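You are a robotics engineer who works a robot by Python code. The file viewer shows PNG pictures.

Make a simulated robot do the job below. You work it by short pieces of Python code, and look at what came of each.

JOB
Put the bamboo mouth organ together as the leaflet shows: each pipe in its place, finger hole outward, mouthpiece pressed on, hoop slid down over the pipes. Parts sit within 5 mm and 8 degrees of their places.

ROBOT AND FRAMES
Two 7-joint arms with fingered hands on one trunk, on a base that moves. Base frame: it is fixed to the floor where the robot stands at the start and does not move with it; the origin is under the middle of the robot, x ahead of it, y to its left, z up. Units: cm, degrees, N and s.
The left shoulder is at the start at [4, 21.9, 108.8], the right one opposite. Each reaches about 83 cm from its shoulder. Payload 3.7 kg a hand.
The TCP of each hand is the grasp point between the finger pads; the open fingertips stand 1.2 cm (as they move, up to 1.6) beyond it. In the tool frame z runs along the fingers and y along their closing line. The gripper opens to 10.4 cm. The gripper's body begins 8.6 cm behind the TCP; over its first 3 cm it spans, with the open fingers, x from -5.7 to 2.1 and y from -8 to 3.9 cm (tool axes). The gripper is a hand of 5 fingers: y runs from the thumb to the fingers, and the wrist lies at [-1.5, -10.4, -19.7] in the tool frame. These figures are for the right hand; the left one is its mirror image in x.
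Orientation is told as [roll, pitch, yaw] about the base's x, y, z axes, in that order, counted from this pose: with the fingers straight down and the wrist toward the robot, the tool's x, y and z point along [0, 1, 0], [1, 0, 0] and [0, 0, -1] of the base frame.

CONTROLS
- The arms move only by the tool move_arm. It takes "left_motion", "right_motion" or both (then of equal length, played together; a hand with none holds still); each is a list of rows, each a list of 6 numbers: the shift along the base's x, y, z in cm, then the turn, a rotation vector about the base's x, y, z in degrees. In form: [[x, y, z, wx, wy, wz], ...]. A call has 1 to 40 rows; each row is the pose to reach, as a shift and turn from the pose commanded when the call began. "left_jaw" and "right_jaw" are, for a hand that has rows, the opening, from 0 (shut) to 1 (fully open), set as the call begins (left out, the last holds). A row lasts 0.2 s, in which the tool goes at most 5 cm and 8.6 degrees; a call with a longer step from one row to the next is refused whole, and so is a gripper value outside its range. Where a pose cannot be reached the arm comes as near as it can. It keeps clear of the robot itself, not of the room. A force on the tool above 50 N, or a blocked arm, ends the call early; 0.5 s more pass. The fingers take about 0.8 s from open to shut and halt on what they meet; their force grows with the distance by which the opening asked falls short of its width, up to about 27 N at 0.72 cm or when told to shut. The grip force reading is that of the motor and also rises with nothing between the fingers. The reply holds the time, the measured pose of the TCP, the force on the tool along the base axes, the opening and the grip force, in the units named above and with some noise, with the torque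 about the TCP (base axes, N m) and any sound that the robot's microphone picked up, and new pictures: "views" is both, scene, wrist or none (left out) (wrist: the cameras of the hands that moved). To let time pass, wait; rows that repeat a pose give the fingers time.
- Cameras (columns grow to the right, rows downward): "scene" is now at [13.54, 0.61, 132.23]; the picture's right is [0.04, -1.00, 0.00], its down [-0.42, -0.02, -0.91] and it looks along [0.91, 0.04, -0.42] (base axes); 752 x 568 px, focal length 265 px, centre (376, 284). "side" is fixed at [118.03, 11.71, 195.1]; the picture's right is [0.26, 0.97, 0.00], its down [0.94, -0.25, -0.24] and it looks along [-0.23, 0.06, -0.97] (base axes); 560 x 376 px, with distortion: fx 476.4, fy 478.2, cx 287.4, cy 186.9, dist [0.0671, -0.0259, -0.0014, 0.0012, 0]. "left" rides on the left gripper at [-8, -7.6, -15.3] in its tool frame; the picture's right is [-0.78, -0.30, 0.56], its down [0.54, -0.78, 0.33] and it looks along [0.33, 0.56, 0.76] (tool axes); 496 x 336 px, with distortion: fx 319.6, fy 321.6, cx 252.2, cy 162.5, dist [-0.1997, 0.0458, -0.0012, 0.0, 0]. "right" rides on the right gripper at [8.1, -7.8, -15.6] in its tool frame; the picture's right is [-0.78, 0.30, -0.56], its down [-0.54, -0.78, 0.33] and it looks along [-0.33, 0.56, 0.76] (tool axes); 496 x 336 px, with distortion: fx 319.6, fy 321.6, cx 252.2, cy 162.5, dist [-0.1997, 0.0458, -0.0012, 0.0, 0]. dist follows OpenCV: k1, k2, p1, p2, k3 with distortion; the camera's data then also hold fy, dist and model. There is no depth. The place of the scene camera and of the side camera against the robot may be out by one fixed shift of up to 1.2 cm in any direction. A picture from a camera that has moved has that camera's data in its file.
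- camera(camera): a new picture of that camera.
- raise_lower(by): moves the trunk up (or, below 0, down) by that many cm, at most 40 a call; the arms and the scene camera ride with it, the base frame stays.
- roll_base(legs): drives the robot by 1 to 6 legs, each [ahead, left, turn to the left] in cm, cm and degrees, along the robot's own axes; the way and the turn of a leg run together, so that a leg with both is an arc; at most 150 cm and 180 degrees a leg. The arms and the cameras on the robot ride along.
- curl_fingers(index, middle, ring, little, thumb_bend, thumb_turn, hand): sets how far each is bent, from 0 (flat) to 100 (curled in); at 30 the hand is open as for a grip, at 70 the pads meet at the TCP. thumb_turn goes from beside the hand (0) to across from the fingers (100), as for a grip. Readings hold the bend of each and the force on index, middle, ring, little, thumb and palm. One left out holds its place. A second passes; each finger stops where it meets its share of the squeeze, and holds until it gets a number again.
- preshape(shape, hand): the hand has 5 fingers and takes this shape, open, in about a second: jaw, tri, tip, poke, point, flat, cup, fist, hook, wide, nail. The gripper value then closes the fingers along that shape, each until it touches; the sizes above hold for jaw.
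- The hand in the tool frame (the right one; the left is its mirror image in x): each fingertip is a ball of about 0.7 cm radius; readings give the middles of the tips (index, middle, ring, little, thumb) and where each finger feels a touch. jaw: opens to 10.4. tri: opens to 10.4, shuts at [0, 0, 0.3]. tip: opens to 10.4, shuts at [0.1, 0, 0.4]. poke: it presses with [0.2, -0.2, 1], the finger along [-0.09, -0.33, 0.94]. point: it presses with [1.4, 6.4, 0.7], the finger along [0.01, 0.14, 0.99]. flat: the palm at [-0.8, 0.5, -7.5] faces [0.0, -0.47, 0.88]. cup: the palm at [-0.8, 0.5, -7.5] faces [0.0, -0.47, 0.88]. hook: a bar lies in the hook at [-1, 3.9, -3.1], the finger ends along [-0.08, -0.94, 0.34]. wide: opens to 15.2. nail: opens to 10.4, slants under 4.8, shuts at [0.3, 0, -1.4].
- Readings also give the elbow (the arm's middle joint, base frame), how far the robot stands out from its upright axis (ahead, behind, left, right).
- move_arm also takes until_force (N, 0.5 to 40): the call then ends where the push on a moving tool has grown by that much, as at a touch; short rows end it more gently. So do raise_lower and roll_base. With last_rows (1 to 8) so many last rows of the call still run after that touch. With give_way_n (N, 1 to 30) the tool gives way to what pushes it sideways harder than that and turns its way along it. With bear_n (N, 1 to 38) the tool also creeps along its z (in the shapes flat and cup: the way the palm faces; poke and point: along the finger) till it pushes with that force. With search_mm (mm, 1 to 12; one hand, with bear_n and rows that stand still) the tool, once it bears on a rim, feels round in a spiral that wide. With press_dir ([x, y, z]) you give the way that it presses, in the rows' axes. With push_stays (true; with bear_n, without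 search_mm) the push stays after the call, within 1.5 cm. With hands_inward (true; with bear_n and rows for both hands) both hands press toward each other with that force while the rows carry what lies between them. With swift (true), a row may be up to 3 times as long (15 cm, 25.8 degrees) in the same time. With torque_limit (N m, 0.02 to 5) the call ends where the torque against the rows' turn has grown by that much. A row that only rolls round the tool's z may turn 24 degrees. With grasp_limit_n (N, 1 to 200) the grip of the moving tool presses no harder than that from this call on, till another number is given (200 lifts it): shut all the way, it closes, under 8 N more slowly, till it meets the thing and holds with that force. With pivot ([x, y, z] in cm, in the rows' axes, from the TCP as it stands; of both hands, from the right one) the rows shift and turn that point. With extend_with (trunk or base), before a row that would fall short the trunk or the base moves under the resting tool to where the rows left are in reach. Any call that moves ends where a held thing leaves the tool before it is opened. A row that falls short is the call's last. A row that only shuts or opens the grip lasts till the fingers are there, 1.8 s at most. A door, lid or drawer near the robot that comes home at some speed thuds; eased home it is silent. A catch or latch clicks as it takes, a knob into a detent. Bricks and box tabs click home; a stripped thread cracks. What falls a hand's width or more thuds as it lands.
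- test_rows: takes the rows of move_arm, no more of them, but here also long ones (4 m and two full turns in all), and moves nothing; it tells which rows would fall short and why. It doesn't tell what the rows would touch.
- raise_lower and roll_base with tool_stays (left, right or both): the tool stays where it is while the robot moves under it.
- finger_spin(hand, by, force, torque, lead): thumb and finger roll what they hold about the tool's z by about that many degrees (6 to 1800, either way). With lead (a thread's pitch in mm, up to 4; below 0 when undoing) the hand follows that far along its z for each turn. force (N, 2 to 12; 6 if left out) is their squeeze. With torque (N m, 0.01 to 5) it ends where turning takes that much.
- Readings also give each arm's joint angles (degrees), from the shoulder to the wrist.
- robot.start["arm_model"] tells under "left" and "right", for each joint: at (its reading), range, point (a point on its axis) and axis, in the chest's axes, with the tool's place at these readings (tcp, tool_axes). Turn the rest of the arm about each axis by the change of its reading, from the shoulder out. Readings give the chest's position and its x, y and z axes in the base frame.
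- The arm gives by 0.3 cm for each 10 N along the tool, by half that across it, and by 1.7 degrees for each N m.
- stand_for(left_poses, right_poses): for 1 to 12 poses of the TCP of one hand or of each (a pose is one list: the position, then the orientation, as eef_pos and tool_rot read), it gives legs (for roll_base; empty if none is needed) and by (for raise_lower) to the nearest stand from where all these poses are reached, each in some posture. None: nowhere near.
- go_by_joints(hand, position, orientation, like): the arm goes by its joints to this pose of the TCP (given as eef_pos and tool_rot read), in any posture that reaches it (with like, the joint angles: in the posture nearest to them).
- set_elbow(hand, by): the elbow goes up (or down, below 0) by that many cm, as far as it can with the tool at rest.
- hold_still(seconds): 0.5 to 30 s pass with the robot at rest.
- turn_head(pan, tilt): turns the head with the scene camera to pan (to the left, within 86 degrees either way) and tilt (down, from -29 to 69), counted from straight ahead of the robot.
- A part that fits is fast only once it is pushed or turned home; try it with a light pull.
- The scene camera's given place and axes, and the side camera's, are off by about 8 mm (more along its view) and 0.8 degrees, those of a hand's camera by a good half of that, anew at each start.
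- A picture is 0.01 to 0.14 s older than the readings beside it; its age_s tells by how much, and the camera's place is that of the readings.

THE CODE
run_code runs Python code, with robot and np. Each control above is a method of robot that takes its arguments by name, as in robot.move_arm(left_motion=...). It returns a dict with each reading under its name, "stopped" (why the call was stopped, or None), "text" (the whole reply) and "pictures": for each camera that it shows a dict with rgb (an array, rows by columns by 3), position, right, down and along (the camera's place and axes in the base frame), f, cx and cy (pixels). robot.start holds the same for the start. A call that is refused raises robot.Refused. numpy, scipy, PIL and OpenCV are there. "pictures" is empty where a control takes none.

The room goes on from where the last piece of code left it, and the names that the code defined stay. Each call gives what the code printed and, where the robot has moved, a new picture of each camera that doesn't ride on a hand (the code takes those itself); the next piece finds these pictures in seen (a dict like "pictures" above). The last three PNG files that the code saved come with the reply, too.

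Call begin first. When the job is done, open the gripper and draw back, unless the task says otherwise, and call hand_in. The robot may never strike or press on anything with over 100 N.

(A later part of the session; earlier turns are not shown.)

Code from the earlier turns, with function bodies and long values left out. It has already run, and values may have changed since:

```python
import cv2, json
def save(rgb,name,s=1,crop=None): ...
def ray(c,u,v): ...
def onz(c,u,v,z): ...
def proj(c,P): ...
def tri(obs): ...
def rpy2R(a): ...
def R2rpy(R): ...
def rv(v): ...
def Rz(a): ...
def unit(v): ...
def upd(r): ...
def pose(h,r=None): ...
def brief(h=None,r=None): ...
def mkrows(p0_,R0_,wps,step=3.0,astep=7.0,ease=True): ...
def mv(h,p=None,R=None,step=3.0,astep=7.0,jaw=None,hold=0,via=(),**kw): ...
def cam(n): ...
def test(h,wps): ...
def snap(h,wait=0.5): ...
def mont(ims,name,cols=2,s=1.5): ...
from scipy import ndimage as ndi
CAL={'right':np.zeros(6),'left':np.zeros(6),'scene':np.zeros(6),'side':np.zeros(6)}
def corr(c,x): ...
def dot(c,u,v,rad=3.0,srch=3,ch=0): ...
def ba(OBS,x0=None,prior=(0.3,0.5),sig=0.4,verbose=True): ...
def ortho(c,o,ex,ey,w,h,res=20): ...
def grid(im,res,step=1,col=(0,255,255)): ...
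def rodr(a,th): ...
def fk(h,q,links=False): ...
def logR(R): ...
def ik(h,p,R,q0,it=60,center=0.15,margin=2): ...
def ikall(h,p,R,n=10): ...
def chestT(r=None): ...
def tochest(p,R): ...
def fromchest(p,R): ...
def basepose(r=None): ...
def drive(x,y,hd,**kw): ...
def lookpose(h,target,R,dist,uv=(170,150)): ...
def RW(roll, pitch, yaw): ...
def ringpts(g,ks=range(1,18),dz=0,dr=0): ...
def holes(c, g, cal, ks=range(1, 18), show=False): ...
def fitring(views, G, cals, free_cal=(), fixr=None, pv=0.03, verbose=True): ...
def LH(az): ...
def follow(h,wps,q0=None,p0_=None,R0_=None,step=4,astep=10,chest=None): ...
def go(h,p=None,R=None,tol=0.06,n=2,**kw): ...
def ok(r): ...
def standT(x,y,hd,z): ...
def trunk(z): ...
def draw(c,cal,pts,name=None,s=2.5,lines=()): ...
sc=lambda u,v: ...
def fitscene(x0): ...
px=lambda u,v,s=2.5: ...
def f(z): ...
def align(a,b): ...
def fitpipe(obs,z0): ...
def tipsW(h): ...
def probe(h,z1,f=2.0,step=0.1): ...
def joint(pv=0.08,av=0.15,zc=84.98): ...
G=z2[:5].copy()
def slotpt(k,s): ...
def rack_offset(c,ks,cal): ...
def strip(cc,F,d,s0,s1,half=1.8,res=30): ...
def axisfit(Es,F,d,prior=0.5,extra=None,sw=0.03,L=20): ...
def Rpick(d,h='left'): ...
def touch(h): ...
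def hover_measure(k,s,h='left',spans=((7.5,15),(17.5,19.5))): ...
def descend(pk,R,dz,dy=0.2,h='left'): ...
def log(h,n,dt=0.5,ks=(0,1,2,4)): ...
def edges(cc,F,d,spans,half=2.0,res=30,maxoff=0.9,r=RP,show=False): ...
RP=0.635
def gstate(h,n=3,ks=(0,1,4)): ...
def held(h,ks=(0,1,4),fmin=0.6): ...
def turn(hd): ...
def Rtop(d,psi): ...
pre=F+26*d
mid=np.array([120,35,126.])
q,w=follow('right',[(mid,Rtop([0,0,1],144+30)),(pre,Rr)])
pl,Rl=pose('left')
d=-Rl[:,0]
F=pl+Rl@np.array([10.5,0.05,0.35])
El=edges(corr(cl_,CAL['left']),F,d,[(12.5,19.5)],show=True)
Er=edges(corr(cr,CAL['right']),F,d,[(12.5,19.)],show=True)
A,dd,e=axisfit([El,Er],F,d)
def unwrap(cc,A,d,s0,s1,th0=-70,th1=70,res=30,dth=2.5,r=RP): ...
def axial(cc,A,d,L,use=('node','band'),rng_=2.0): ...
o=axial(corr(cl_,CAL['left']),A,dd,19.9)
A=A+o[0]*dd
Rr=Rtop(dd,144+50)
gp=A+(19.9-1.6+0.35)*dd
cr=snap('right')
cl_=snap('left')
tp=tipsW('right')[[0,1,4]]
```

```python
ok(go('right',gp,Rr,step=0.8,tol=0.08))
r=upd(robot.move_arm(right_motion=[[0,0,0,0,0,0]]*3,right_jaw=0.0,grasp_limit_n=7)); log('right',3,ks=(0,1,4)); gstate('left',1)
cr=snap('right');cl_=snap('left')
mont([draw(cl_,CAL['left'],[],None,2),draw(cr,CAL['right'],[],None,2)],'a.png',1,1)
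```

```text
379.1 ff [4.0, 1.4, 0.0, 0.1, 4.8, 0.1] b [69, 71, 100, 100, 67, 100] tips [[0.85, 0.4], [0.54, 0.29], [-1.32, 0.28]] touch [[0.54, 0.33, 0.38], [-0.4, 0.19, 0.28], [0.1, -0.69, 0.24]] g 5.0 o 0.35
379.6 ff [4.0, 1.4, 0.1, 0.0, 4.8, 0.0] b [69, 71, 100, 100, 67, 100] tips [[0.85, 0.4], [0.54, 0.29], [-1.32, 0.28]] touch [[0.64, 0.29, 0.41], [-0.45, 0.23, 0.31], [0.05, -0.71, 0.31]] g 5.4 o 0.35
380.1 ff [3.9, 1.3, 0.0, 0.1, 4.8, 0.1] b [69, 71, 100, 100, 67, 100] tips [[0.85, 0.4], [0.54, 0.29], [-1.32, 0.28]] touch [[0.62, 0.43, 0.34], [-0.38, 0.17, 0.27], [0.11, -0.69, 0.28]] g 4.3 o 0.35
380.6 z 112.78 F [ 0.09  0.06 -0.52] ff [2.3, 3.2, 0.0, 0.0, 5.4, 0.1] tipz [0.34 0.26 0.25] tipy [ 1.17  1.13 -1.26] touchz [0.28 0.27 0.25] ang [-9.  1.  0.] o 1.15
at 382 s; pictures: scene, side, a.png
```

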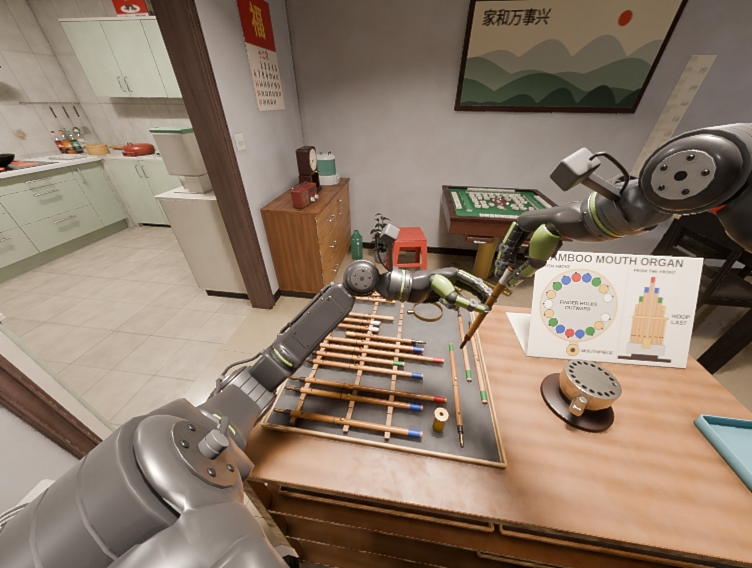

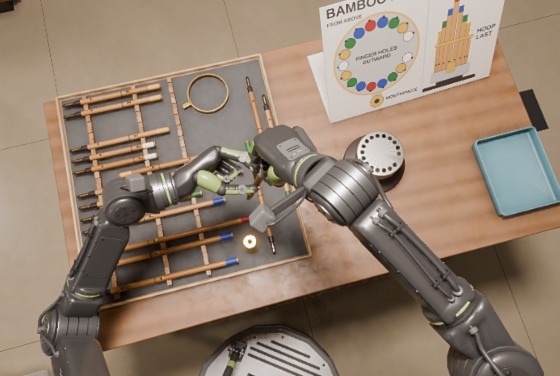

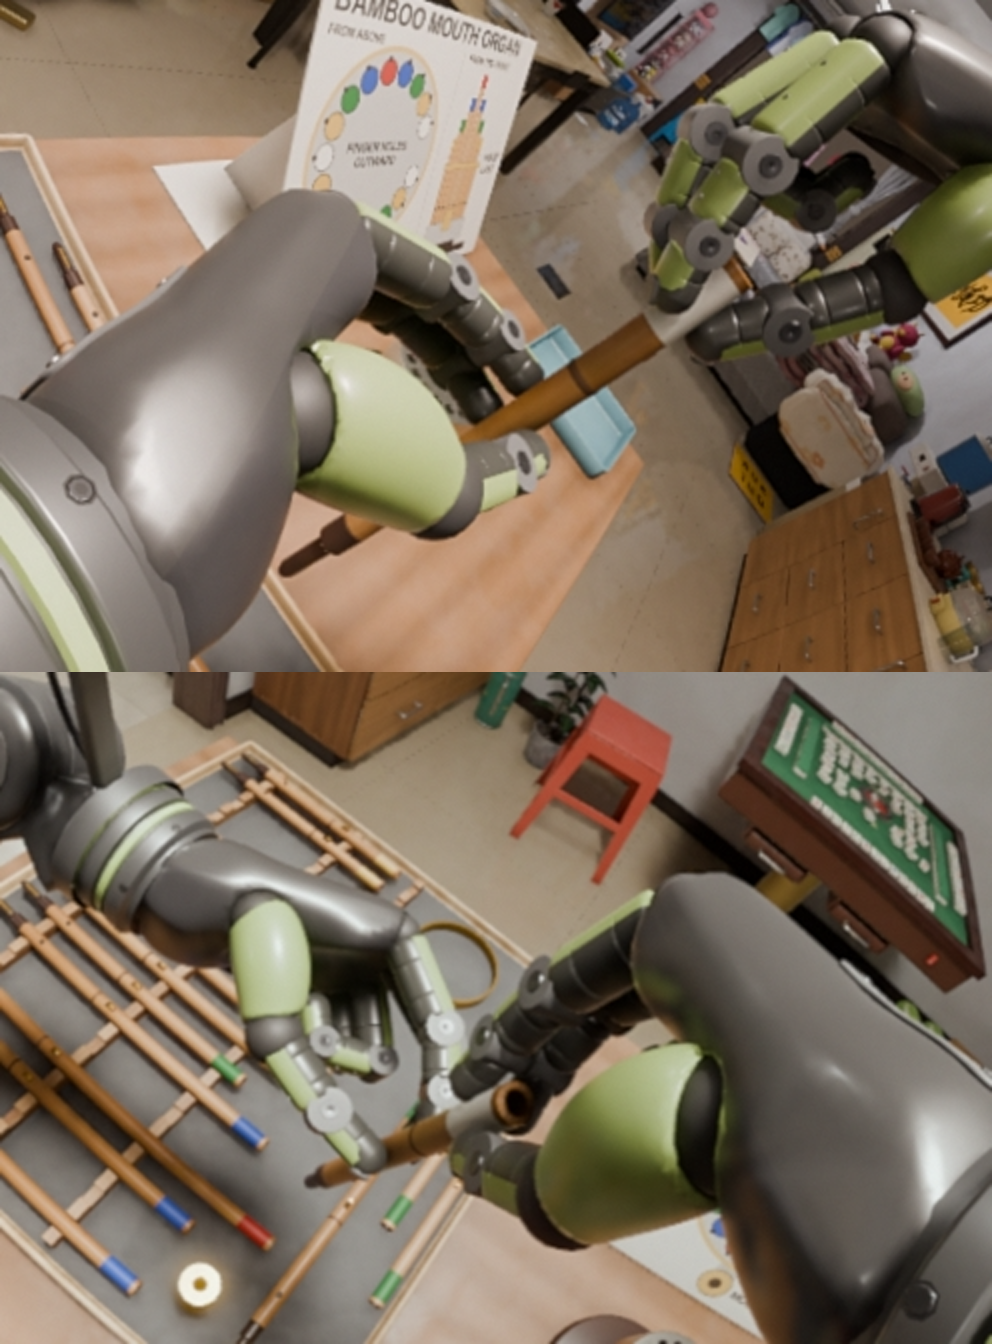

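```python
r=upd(robot.move_arm(right_motion=[[0,0,0,0,0,0]]*3,right_jaw=0.0,grasp_limit_n=12)); log('right',2,ks=(0,1,4))
assert held('right')
r=upd(robot.move_arm(left_motion=[[0,0,0,0,0,0]]*3,left_jaw=0.33)); log('right',1,ks=(0,1,4))
pl,Rl=pose('left')
ok(mv('left',pl-6*Rl[:,2],Rl,step=1.5)); log('right',2,ks=(0,1,4)); brief('left')
cr=snap('right');cl_=snap('left')
mont([draw(cl_,CAL['left'],[],None,2),draw(cr,CAL['right'],[],None,2)],'a.png',1,1)
```

```text
383.0 ff [7.5, 2.8, 0.0, 0.0, 7.5, 0.0] b [67, 71, 100, 100, 67, 100] tips [[0.77, 0.5], [0.34, 0.28], [-1.18, 0.27]] touch [[0.5, 0.43, 0.49], [-0.4, 0.06, 0.24], [0.19, -0.59, 0.33]] g 8.5 o 0.16
383.5 ff [7.7, 2.7, 0.1, 0.0, 7.5, 0.1] b [67, 71, 100, 100, 67, 100] tips [[0.77, 0.5], [0.34, 0.28], [-1.18, 0.27]] touch [[0.56, 0.51, 0.51], [-0.39, 0.03, 0.27], [0.27, -0.62, 0.28]] g 8.5 o 0.16
386.3 ff [9.0, 3.3, 0.1, 0.0, 7.8, 0.0] b [67, 71, 100, 100, 67, 100] tips [[0.77, 0.5], [0.34, 0.28], [-1.11, 0.22]] touch [[0.62, 0.43, 0.49], [-0.38, 0.15, 0.27], [0.02, -0.68, 0.28]] g 8.2 o 0.09
388.1 ff [9.0, 3.3, 0.1, 0.1, 7.8, 0.1] b [67, 71, 100, 100, 67, 100] tips [[0.77, 0.5], [0.34, 0.28], [-1.11, 0.22]] touch [[0.64, 0.48, 0.55], [-0.38, 0.17, 0.28], [0.12, -0.57, 0.29]] g 8.4 o 0.09
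388.6 ff [9.0, 3.2, 0.1, 0.0, 7.8, 0.0] b [67, 71, 100, 100, 67, 100] tips [[0.77, 0.5], [0.34, 0.28], [-1.11, 0.22]] touch [[0.62, 0.48, 0.57], [-0.43, 0.19, 0.34], [0.17, -0.61, 0.28]] g 8.7 o 0.09
left p [93.51, 6.52, 113.87] rot [-81.0, 2.7, 147.9] F [0.4, -1.1, -0.7] T [0.03, 0.01, 0.02] open 3.56 ff [0.0, 0.0, 0.0, 0.0, 0.1, 0.0] q [18.6, 45.0, 8.7, 103.7, 101.0, -60.4, 44.4] elb [112.38, -30.52, 101.07]
t 388.6 stopped None base [148.9, -2.37, 144.2] chest [148.35, -2.14, 121.16]
at 390 s; pictures: scene, side, a.png
```

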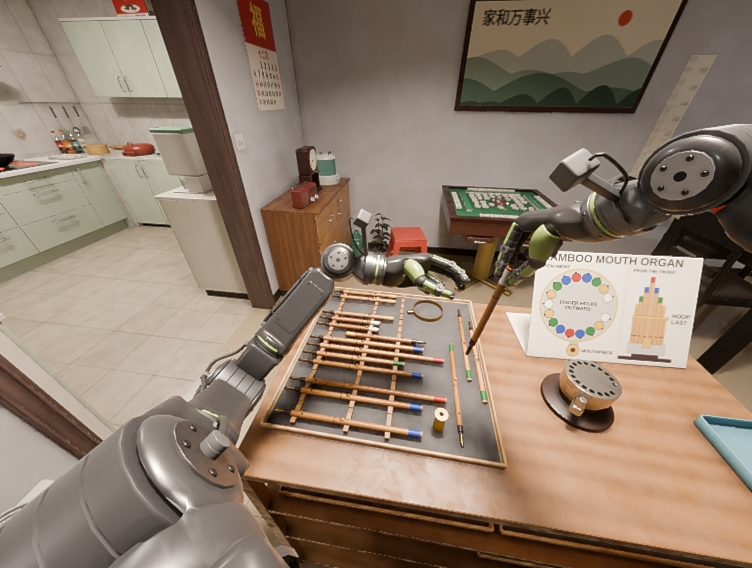

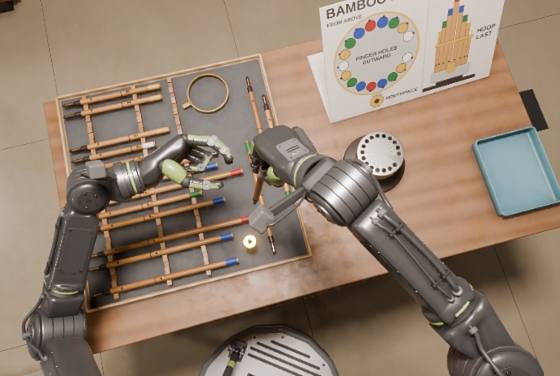

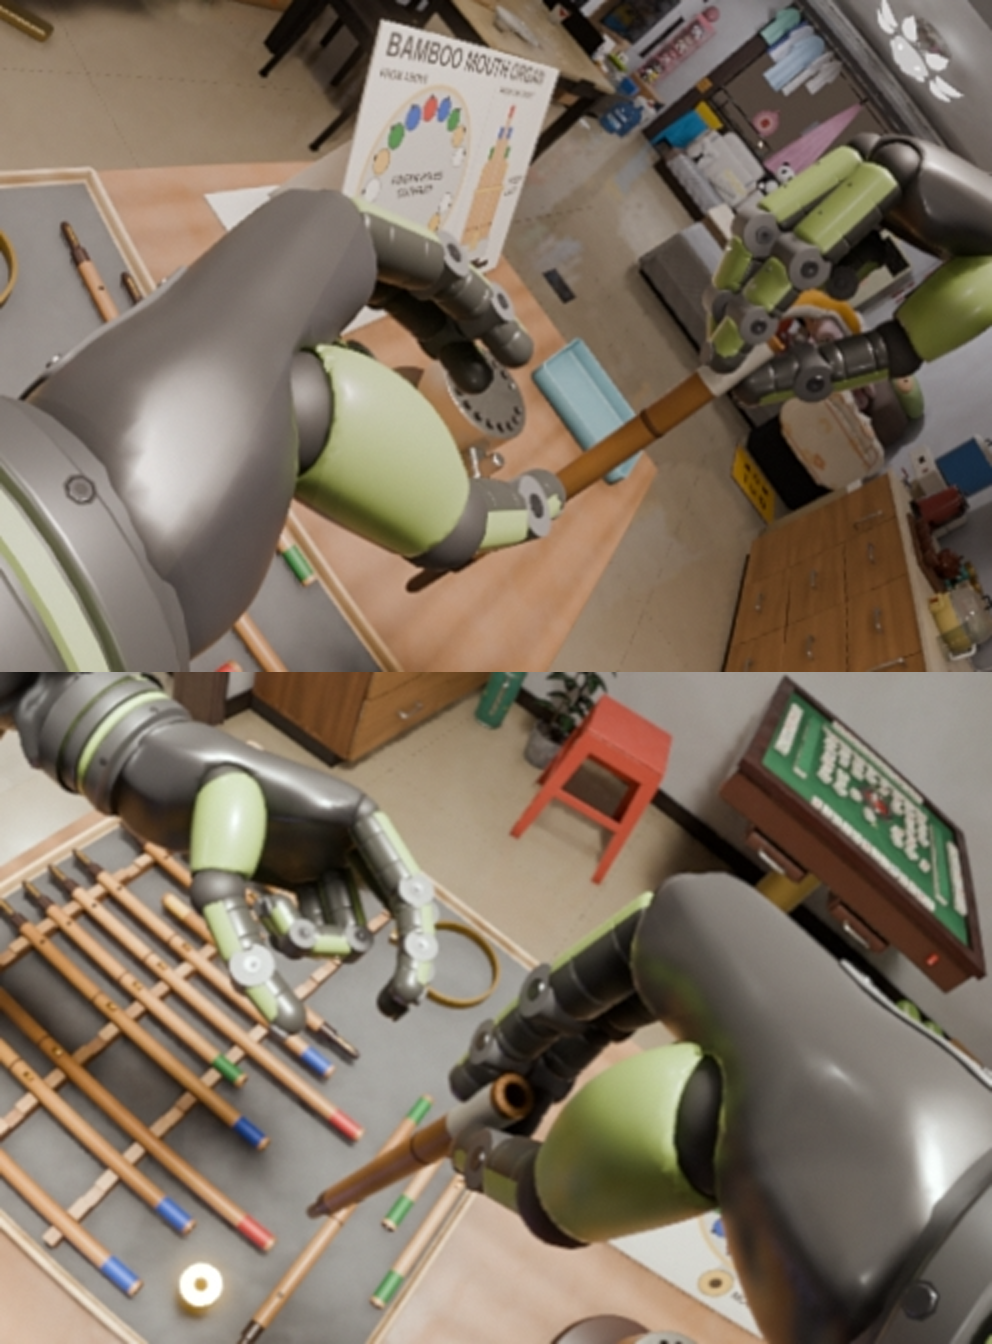

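```python
pl,Rl=pose('left')
ok(mv('left',pl-4*Rl[:,2]+[0,0,2],Rl,step=2))
turn(180); log('right',1,ks=(0,1,4)); drive(147,24,180); log('right',1,ks=(0,1,4)); brief()
upd(robot.turn_head(pan=0,tilt=45))
cr2=snap('right');print(np.abs(cr2['rgb'][190:280,150:270].astype(int)-cr['rgb'][190:280,150:270]).mean())
mont([draw(cr,CAL['right'],[],None,2),draw(cr2,CAL['right'],[],None,2)],'a.png',1,1)
```

```text
393.4 ff [8.9, 3.3, 0.1, 0.1, 7.7, 0.0] b [67, 71, 100, 100, 67, 100] tips [[0.77, 0.5], [0.34, 0.28], [-1.11, 0.22]] touch [[0.59, 0.51, 0.51], [-0.31, 0.15, 0.3], [0.07, -0.63, 0.33]] g 8.4 o 0.09
396.4 ff [8.8, 3.0, 0.0, 0.1, 7.4, 0.1] b [67, 71, 100, 100, 67, 100] tips [[0.77, 0.5], [0.26, 0.51], [-1.21, 0.32]] touch [[0.58, 0.49, 0.54], [-0.32, 0.22, 0.43], [0.07, -0.6, 0.25]] g 8.2 o 0.02
left p [97.68, -5.31, 116.51] rot [-80.8, 2.6, -176.4] F [0.4, 0.1, -0.4] T [0.02, -0.03, 0.02] open 3.56 ff [0.1, 0.0, 0.1, 0.0, 0.1, 0.0] q [21.2, 48.4, 12.0, 98.8, 105.7, -65.4, 42.9] elb [133.92, -22.23, 102.67]
right p [96.07, 6.35, 119.43] rot [12.5, -4.5, -131.2] F [0.6, -0.3, 0.4] T [-0.01, -0.02, 0.03] open 0.02 ff [8.8, 3.0, 0.0, 0.1, 7.4, 0.1] q [105.3, 1.1, -81.1, 65.7, 97.5, -61.2, 22.2] elb [113.0, 44.65, 129.91]
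t 396.4 stopped None base [147.62, 24.17, 179.8] chest [147.06, 23.84, 121.2]
33.10157407407407
at 398 s; pictures: scene, side, a.png
```

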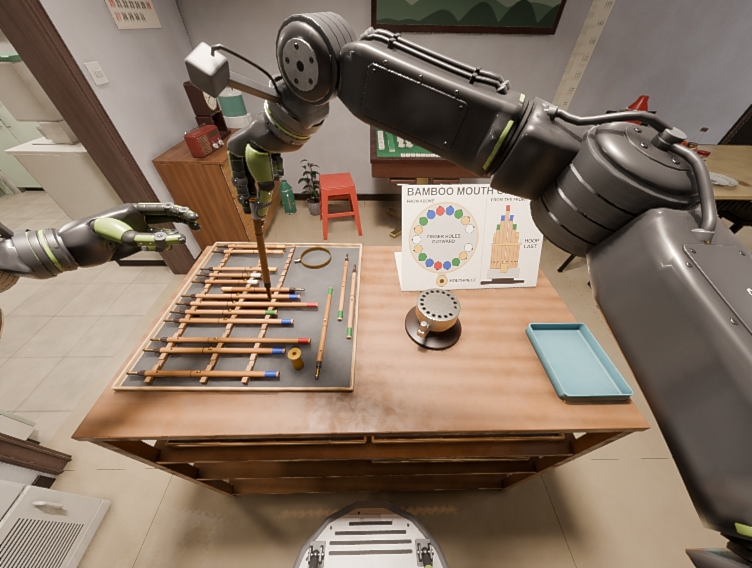

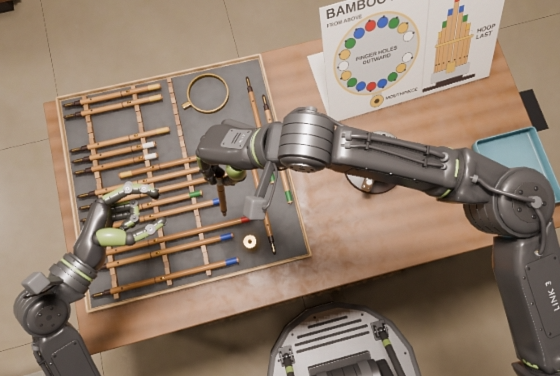

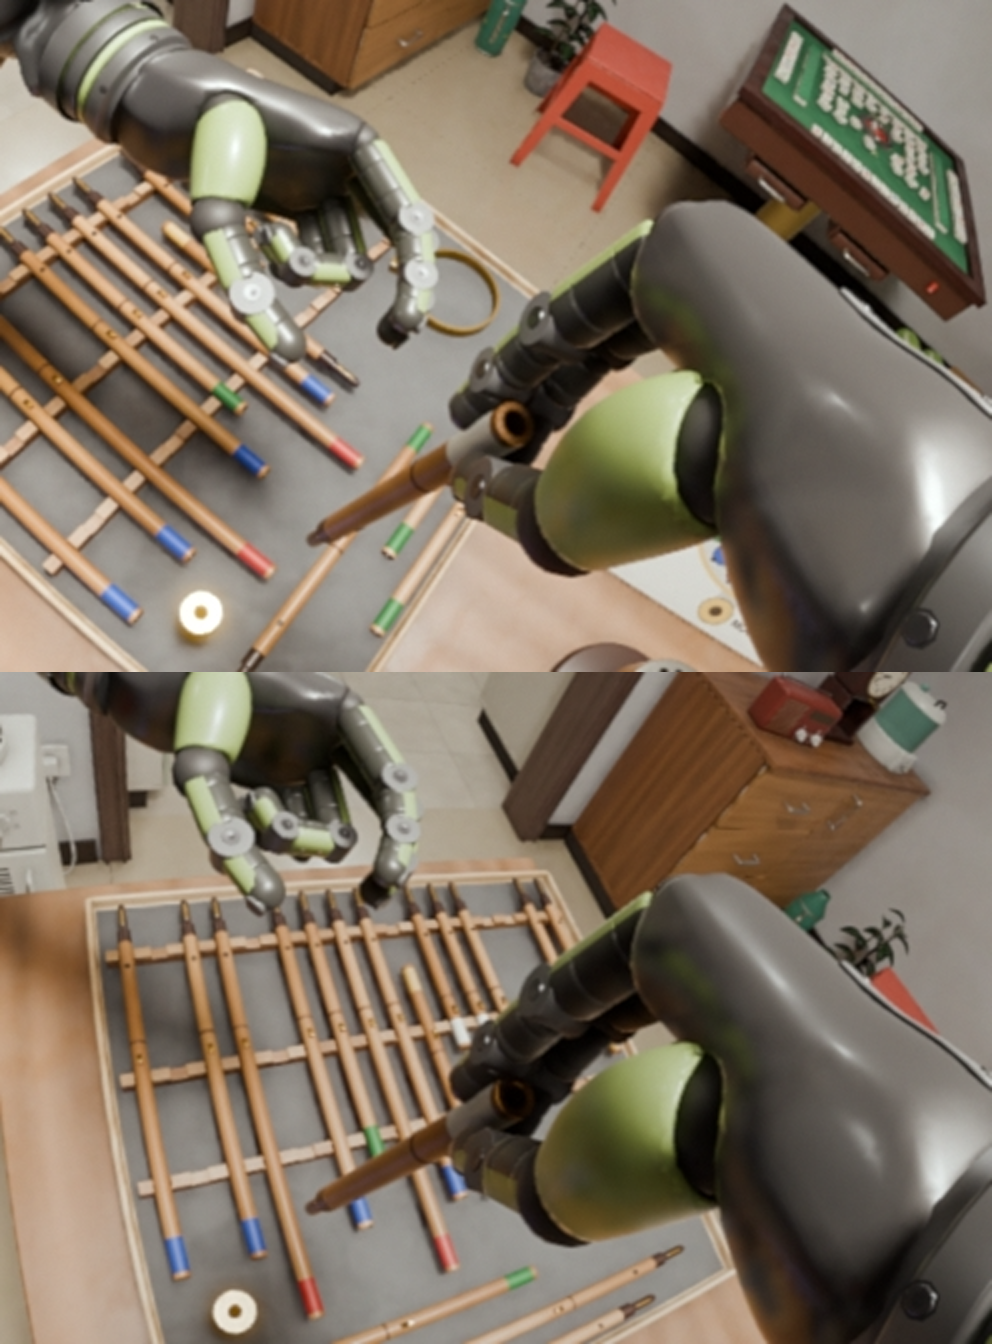

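```python
def inhand_default(L,depth=1.6): return dict(L=L,F=np.array([0.05,-0.1,0.35+L-depth]),d=np.array([0,0,-1.]),u=None)
def pipeW(ih,ps=None,h='right'):
    p,R=ps or pose(h); return p+R@ih['F'],R@ih['d']
def hand_for(ih,Fw,psi,dw=(0,0,1)):
    R=Rtop(dw,psi);R=align(R@ih['d'],dw)@R
    return np.array(Fw)-R@ih['F'],R
def leftview(Fw,az,s=6):
    R=LH(az);return np.array(Fw)+[0,0,s]-R@np.array([0,-2.8,2.7]),R
ih=inhand_default(19.9)
MS=np.array([100,24,94.])
p,R=hand_for(ih,MS,220)
ok(go('right',p,R,step=2,astep=5,tol=0.3)); log('right',1,ks=(0,1,4))
pl,Rl=leftview(MS,280); pl2=pl-5*Rl[:,2]
print(test('left',[(pl2,Rl)])['text'][:100],follow('left',[(pl2,Rl)]))
ok(go('left',pl2,Rl,jaw=0.02,tol=0.5)); brief('left')
def both():
    r=upd(robot.hold_still(seconds=0.5));a=cam('left');b=cam('right');a['tcp']=pose('left');b['tcp']=pose('right');a['other']=b['tcp'];return a,b
a,b=both()
F,d=pipeW(ih)
mont([draw(a,CAL['left'],[F+s_*d for s_ in (0,4.3,14.3,19.9)],None,2),draw(b,CAL['right'],[F+s_*d for s_ in (0,4.3,14.3,19.9)],None,2)],'a.png',1,1)
```

```text
402.0 ff [8.8, 3.0, 0.0, 0.0, 7.5, 0.0] b [67, 71, 100, 100, 67, 100] tips [[0.77, 0.5], [0.35, 0.28], [-1.21, 0.32]] touch [[0.67, 0.41, 0.54], [-0.37, 0.28, 0.37], [0.02, -0.64, 0.33]] g 8.4 o 0.07
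every row is in reach
left fingertips at the last pose, as now bent (base frame): [[96.1, 16.0, 100. (array([  2.36,  17.86,  -7.11, 109.3 ,  80.15, -34.73,  33.83]), (np.float64(4.731730641125253e-05), np.float64(31.861962080969178)))
left p [98.56, 16.16, 100.04] rot [-89.9, 0.1, -170.1] F [0.3, -0.1, 0.7] T [-0.03, 0.02, 0.01] open 0.21 ff [0.0, 0.0, 0.0, 0.1, 0.1, 0.0] q [2.3, 18.6, -8.0, 109.9, 79.6, -33.9, 34.9] elb [140.15, -8.02, 91.38]
t 404.7 stopped None base [147.62, 24.16, 179.8] chest [147.22, 23.92, 121.23]
at 405 s; pictures: scene, side, a.png
```

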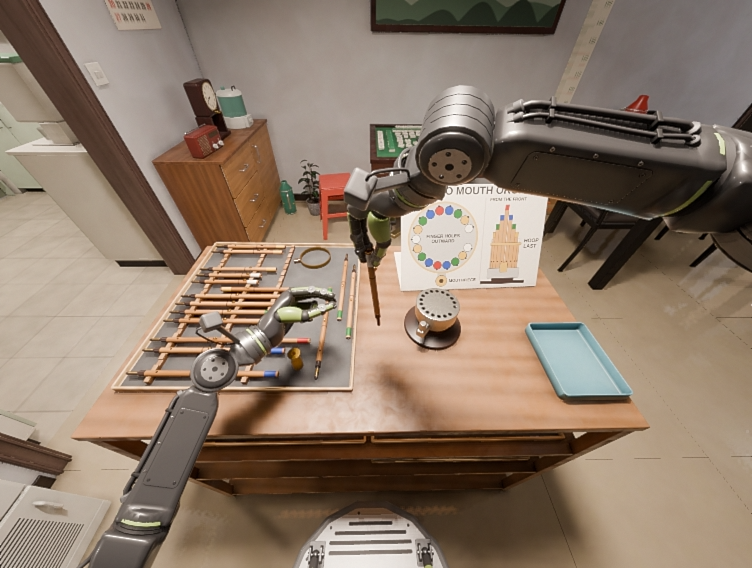

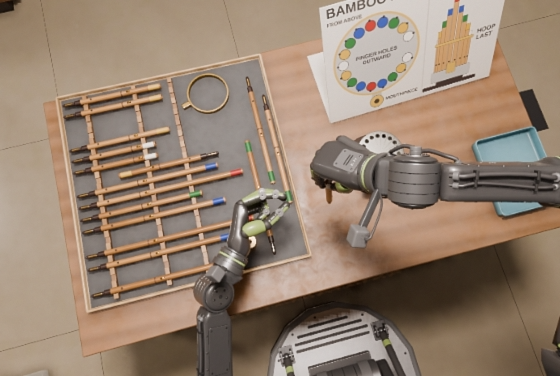

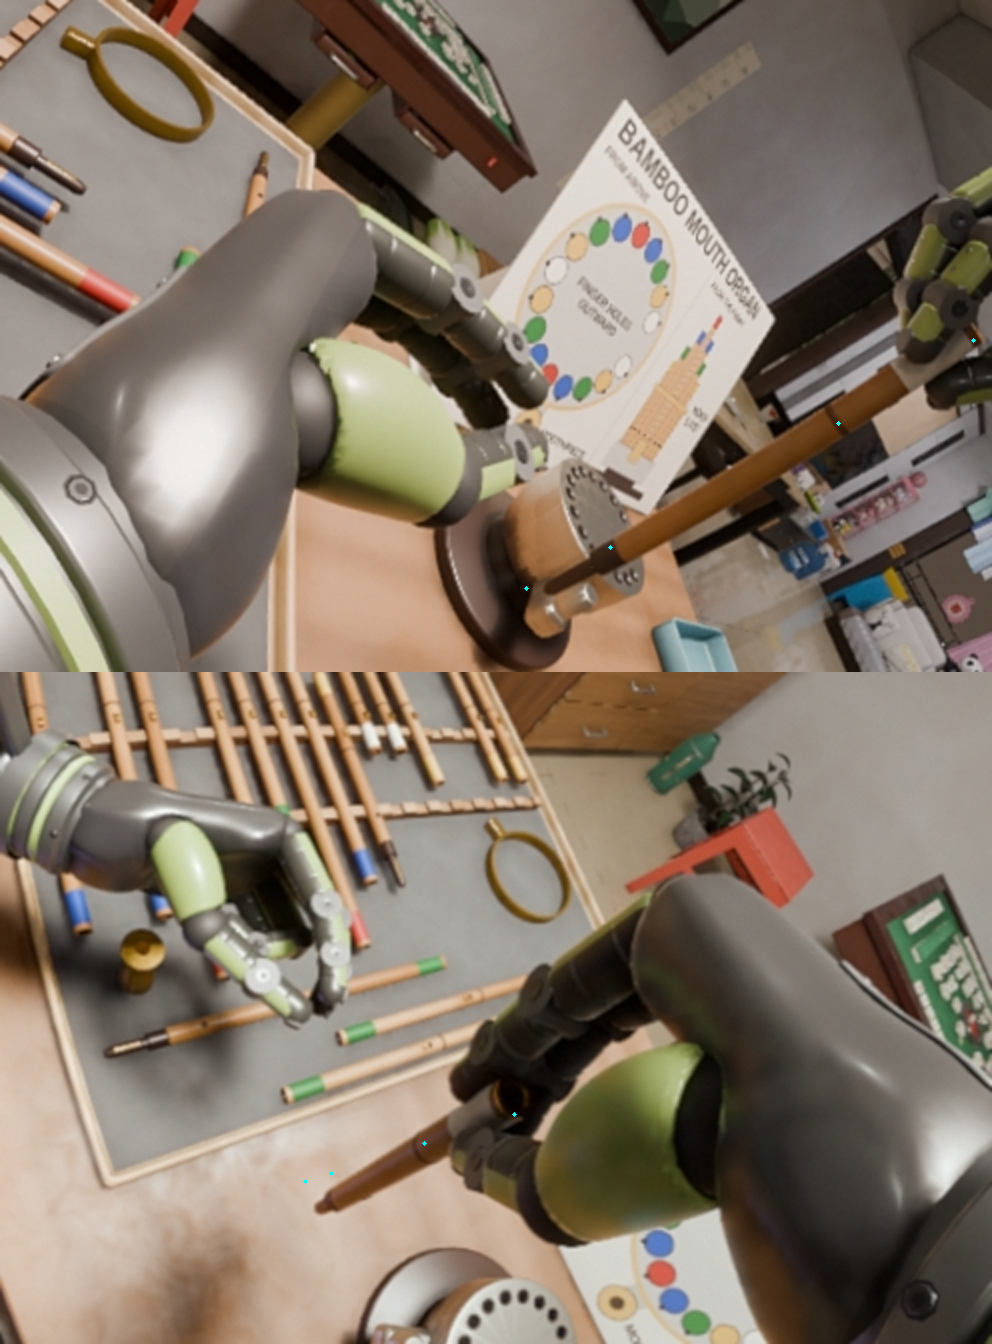

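```python
def fit_inhand(ih,a,b,maxoff=2.2,show=None,lspan=None):
    ps=b['tcp'];L=ih['L'];F,d=pipeW(ih,ps);ca=corr(a,CAL['left']);cb=corr(b,CAL['right']);ims=[]
    gp=ps[0]+ps[1]@np.array([0.05,-0.05,0.35])
    def extra(A,dd):
        v=gp-A;v=v-(v@dd)*dd;return v/0.25
    for it,mo in enumerate((maxoff,0.5,0.25)):
        El=edges(ca,F,d,lspan or [(4.8,min(L-4,19))],maxoff=mo,show=True)
        Er=edges(cb,F,d,[(4.8,L-5.5)],maxoff=mo,show=True)
        F,d,e=axisfit([E for E in (El,Er) if E],F,d,prior=2,extra=extra,sw=0.08,L=L)
        o=axial(ca,F,d,L,use=('node','collar'),rng_=1.5 if it==0 else 0.5);F=F+o[0]*d
    out=dict(ih);out['F']=ps[1].T@(F-ps[0]);out['d']=ps[1].T@d
    print('F',out['F'],'d',out['d'],'res',np.round(e,1),'ax',o[2],'w',El['w'],Er['w'])
    if show: mont([El['im'],Er['im']],show,1,2)
    return out
def fingerhole(cc,F,d,s0=6.88,ds=0.5,thmax=75):
    im,ss,th,e0,n=unwrap(cc,F,d,s0-1.6,s0+1.6,-90,90,res=30,dth=np.degrees(1/30/RP))
    g=np.log(im[...,0].astype(float)+8)
    bg=np.median(np.concatenate([g[:,:28],g[:,-28:]],1),axis=1,keepdims=True)
    D=ndi.gaussian_filter(bg-g,3.0)
    m=(np.abs(ss-s0)<ds)[None,:]&(np.abs(np.degrees(th))<thmax)[:,None]
    j,i=np.unravel_index(np.argmax(np.where(m,D,-9)),D.shape)
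    W=np.clip(ndi.gaussian_filter(bg-g,1.0)-0.45*D[j,i],0,None); yy,xx=np.mgrid[:D.shape[0],:D.shape[1]]
    W=np.minimum(W,0.4*D[j,i])*((yy-j)**2+(xx-i)**2<11**2)
    if W.sum()<=0: return None
    jc=(W*yy).sum()/W.sum();ic=(W*xx).sum()/W.sum();t=np.interp(jc,np.arange(len(th)),th)
    u=np.cos(t)*e0+np.sin(t)*n
    im=im.copy();cv2.circle(im,(int(round(ic)),int(round(jc))),0,(0,255,255),-1)
    return dict(u=u,th=np.degrees(t),s=ss[0]+ic/30,c=D[j,i],az=np.degrees(np.arctan2(u[1],u[0]))%360,im=im)
ih=fit_inhand(ih,a,b,show='b.png')
p,R=hand_for(ih,MS,128)
print(test('right',[(p,R)])['text'][:100])
ok(go('right',p,R,step=2,astep=5,tol=0.3)); log('right',1,ks=(0,1,4));brief('right')
pl,Rl=leftview(MS,308)
print(test('left',[(pl,Rl)])['text'][:100],follow('left',[(pl,Rl)]))
```

```text
F [-1.31 -1.04 18.58] d [ 0.08  0.07 -0.99] res [-0.   0.1 -0.1 -0.   0.1 -0.5  0.8  0.9  0.1] ax {'node': 0.03, 'collar': -0.04} w [0.6  0.65] [0.6 0.6]
every row is in reach
right fingertips at the last pose, as now bent (base frame): [[98.9, 23.6, 112
410.9 ff [9.8, 5.3, 0.0, 0.0, 7.3, 0.0] b [67, 71, 100, 100, 67, 100] tips [[0.77, 0.5], [0.46, 0.36], [-1.21, 0.32]] touch [[0.53, 0.49, 0.49], [-0.36, 0.12, 0.49], [0.14, -0.55, 0.34]] g 8.1 o 0.05
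right p [100.34, 23.89, 112.6] rot [4.9, -4.1, 128.0] F [0.2, -0.3, -0.5] T [-0.04, 0.0, -0.01] open 0.05 ff [9.8, 5.3, 0.0, 0.0, 7.3, 0.0] q [119.9, 1.7, -104.3, 91.7, 88.2, -104.1, 135.8] elb [115.6, 44.99, 136.89]
t 410.9 stopped None base [147.62, 24.16, 179.8] chest [147.04, 23.95, 121.21]
every row is in reach
left fingertips at the last pose, as now bent (base frame): [[98.5, 19.9, 100. (array([-12.49, -11.86, -10.46, 120.44,  17.85, -22.65,  59.65]), (np.float64(2.7693587544448196e-06), np.float64(11.144185257931841)))
at 411 s; pictures: scene, side, b.png
```

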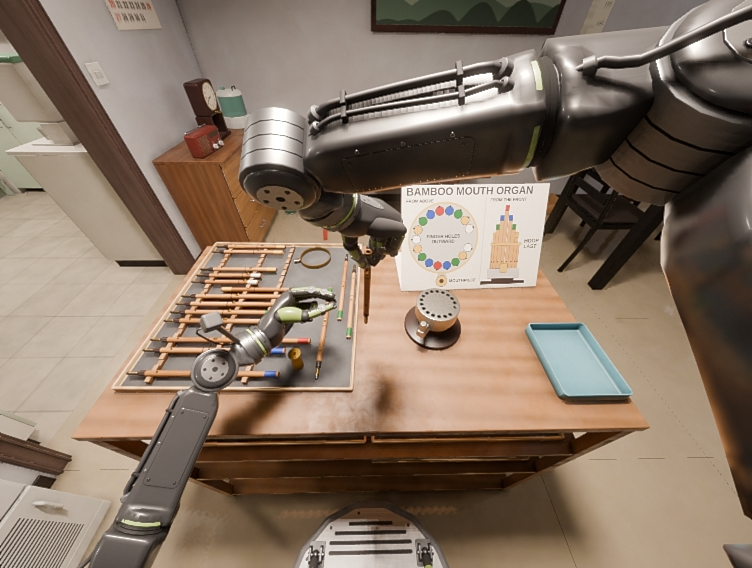

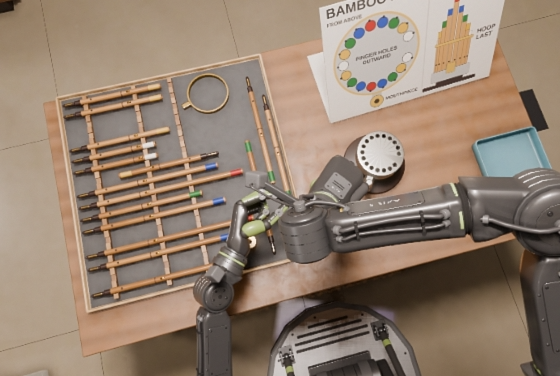

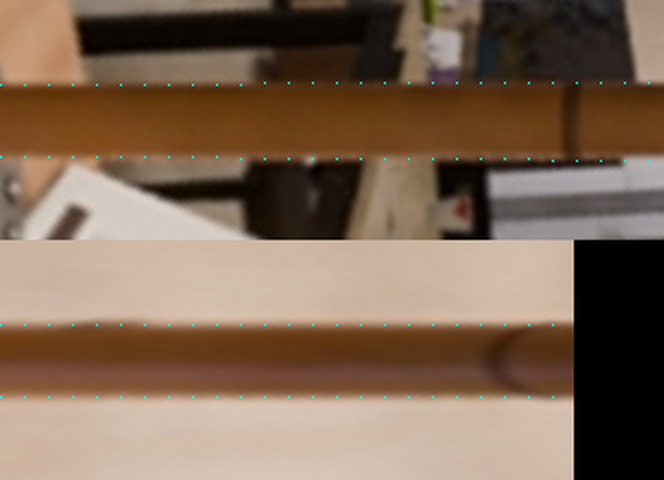

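```python
ok(go('left',pl-3*Rl[:,2],Rl,tol=0.5)); brief('left')
a,b=both()
ih2=fit_inhand(ih,a,b,show='b.png')
F,d=pipeW(ih2,b['tcp'])
fh=fingerhole(corr(a,CAL['left']),F,d);print({k:v for k,v in fh.items() if k!='im'})
mont([draw(a,CAL['left'],[F+s_*d for s_ in (0,4.3,14.3,19.9)],None,2),draw(b,CAL['right'],[F+s_*d for s_ in (0,4.3,14.3,19.9)],None,2)],'a.png',1,1)
save(fh['im'],'c.png',4); log('right',1,ks=(0,1,4))
```

```text
left p [101.26, 17.64, 100.06] rot [-90.1, 0.0, -142.1] F [0.5, -0.4, 0.4] T [-0.03, -0.01, 0.03] open 0.26 ff [0.1, 0.1, 0.0, 0.0, 0.1, 0.0] q [-15.5, -6.4, -9.9, 124.6, 18.7, -22.2, 63.8] elb [149.99, 5.92, 90.46]
t 413.4 stopped None base [147.62, 24.16, 179.8] chest [147.2, 24.01, 121.32]
F [-0.48 -1.46 18.56] d [ 0.05  0.08 -1.  ] res [-0.1  0.2 -0.5 -0.   0.  -0.6  1.2  0.7 -0. ] ax {'node': 0.0, 'collar': 0.03} w [0.59 0.6 ] [0.57 0.61]
{'u': array([ 0.99, -0.12, -0.02]), 'th': np.float64(29.562295024603312), 's': np.float64(6.924267004651663), 'c': np.float64(0.617115506577877), 'az': np.float64(352.96043662029626)}
414.4 ff [9.7, 5.0, 0.1, 0.0, 7.2, 0.0] b [67, 71, 100, 100, 67, 100] tips [[0.77, 0.5], [0.46, 0.36], [-1.28, 0.32]] touch [[0.62, 0.5, 0.47], [-0.42, 0.2, 0.45], [0.12, -0.58, 0.34]] g 8.5 o 0.09
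at 414 s; pictures: scene, side, b.png, a.png, c.png
```

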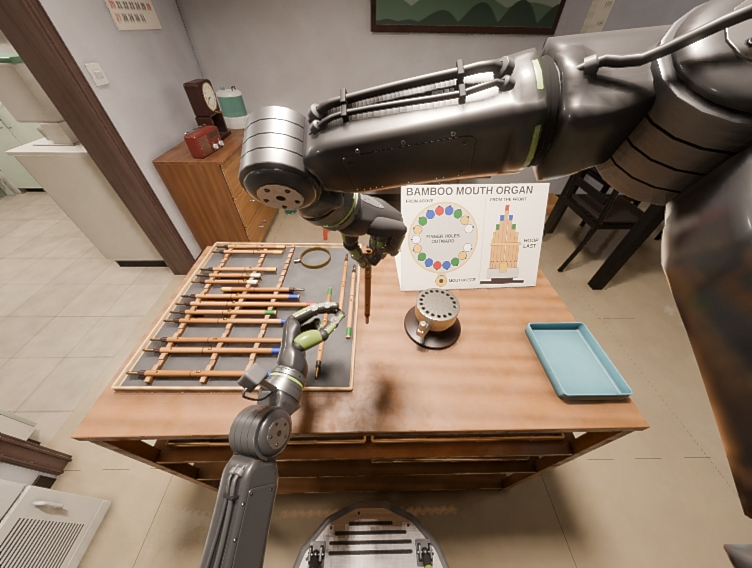

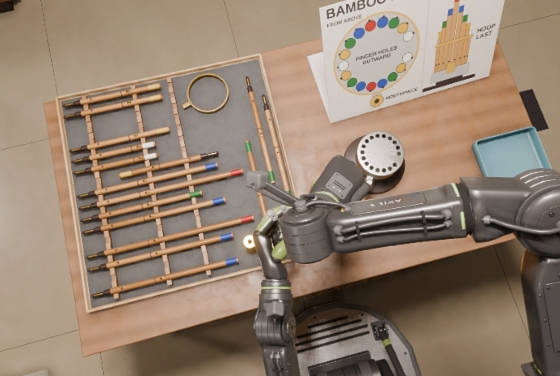

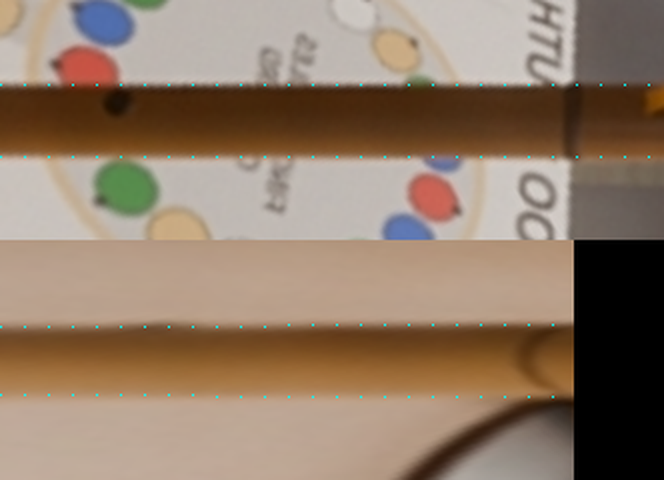

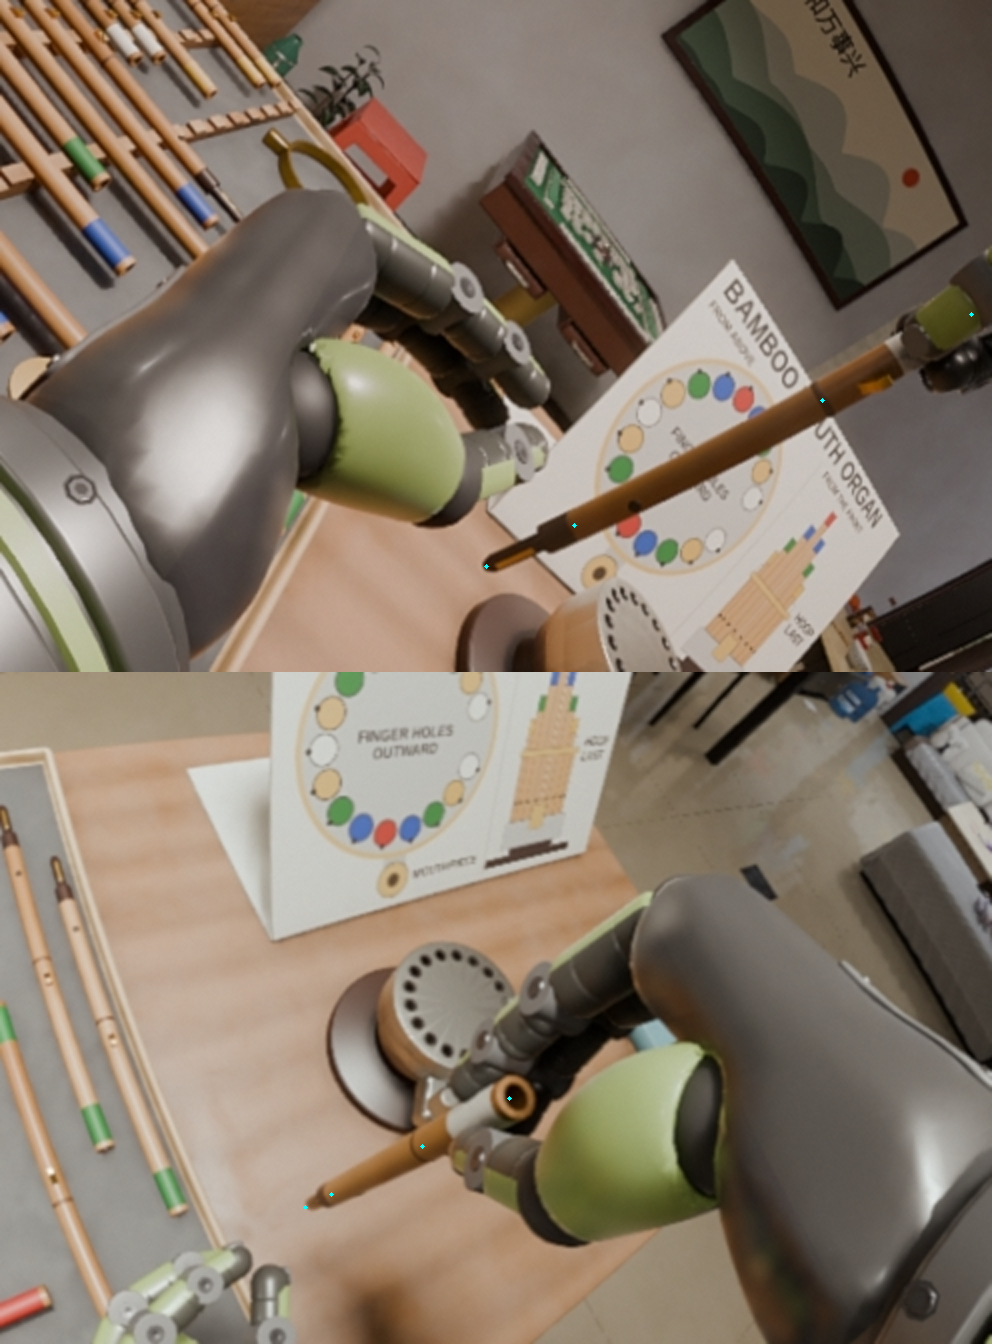

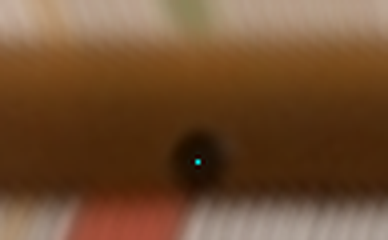

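```python
def holeP(k): return ringpts(G,[k])[0]
def holeAz(k): return (G[4]+20*k)%360
def dirv(a): return np.array([np.cos(np.radians(a)),np.sin(np.radians(a)),0])
def azim(v): return np.degrees(np.arctan2(v[1],v[0]))%360
def wrap(a): return (a+180)%360-180
ih=ih2; ih['u']=b['tcp'][1].T@fh['u']
def hand_place(ih,Fw,az):
    # hand pose that puts the pipe upright with its foot at Fw and its finger hole towards az
    d=ih['d'];u=unit(ih['u']-(ih['u']@d)*d)
    R=np.stack([dirv(az),np.cross([0,0,1],dirv(az)),[0,0,1]],1)@np.stack([u,np.cross(d,u),d],1).T
    return np.array(Fw)-R@ih['F'],R
k=17
p,R=hand_place(ih,holeP(k)+[0,0,1.5],holeAz(k));print(p,azim(R[:,1]))
pm,Rm=hand_place(ih,np.array([100,27,98]),holeAz(k))
pl,Rl=leftview(holeP(k),262,s=8);pl=pl-9*Rl[:,2]+1.5*Rl[:,1]*0
print(pl,test('left',[(pl,Rl)])['text'][:100],follow('left',[(pl,Rl)]))
plc,Rlc=pose('left')
ok(go('left',plc-4*Rlc[:,2],LH(275),tol=1))
ok(go('right',p,R,via=[(pm,Rm),(p+[0,0,4],R)],step=2,astep=5,tol=0.1)); log('right',1,ks=(0,1,4));brief('right')
ok(go('left',pl,Rl,tol=1)); brief('left')
a,b=both();F,d=pipeW(ih,b['tcp'])
pts=[F+s_*d for s_ in (0,4.3,14.3)]+list(ringpts(G))
mont([draw(a,CAL['left'],pts,None,2.5),draw(b,CAL['right'],pts,None,2.5)],'a.png',1,1)
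```

```text
[ 95.05  43.25 111.79] 167.7777870358639
[90.54 31.65 99.67] every row is in reach
left fingertips at the last pose, as now bent (base frame): [[89.8, 32.2, 100. (array([  69.97,   24.58, -102.48,   72.53,   58.75,   26.05,  107.14]), (np.float64(2.0920016373699017e-05), np.float64(25.422509511449817)))
422.8 ff [9.4, 4.0, 0.0, 0.0, 7.3, 0.0] b [67, 71, 100, 100, 67, 100] tips [[0.77, 0.5], [0.46, 0.36], [-1.28, 0.32]] touch [[0.57, 0.48, 0.48], [-0.45, 0.19, 0.39], [0.14, -0.62, 0.2]] g 8.7 o 0.19
right p [95.03, 43.24, 111.67] rot [2.8, -4.9, 167.5] F [-0.5, -0.1, -0.7] T [0.0, -0.04, -0.02] open 0.19 ff [9.4, 4.0, 0.0, 0.0, 7.3, 0.0] q [118.3, 47.3, -107.4, 112.8, 67.8, -74.7, 82.2] elb [123.2, 67.78, 131.71]
t 422.8 stopped None base [147.62, 24.16, 179.8] chest [147.16, 23.91, 121.31]
left p [90.79, 31.66, 99.85] rot [-90.2, 0.3, 172.2] F [0.2, -0.2, 0.2] T [0.0, 0.0, 0.01] open 0.26 ff [0.0, 0.1, 0.0, 0.0, 0.0, 0.0] q [65.0, 26.0, -93.5, 74.5, 47.9, 21.1, 112.2] elb [116.7, -9.75, 108.83]
t 426.7 stopped None base [147.62, 24.16, 179.8] chest [147.05, 24.18, 121.25]
at 427 s; pictures: scene, side, a.png
```

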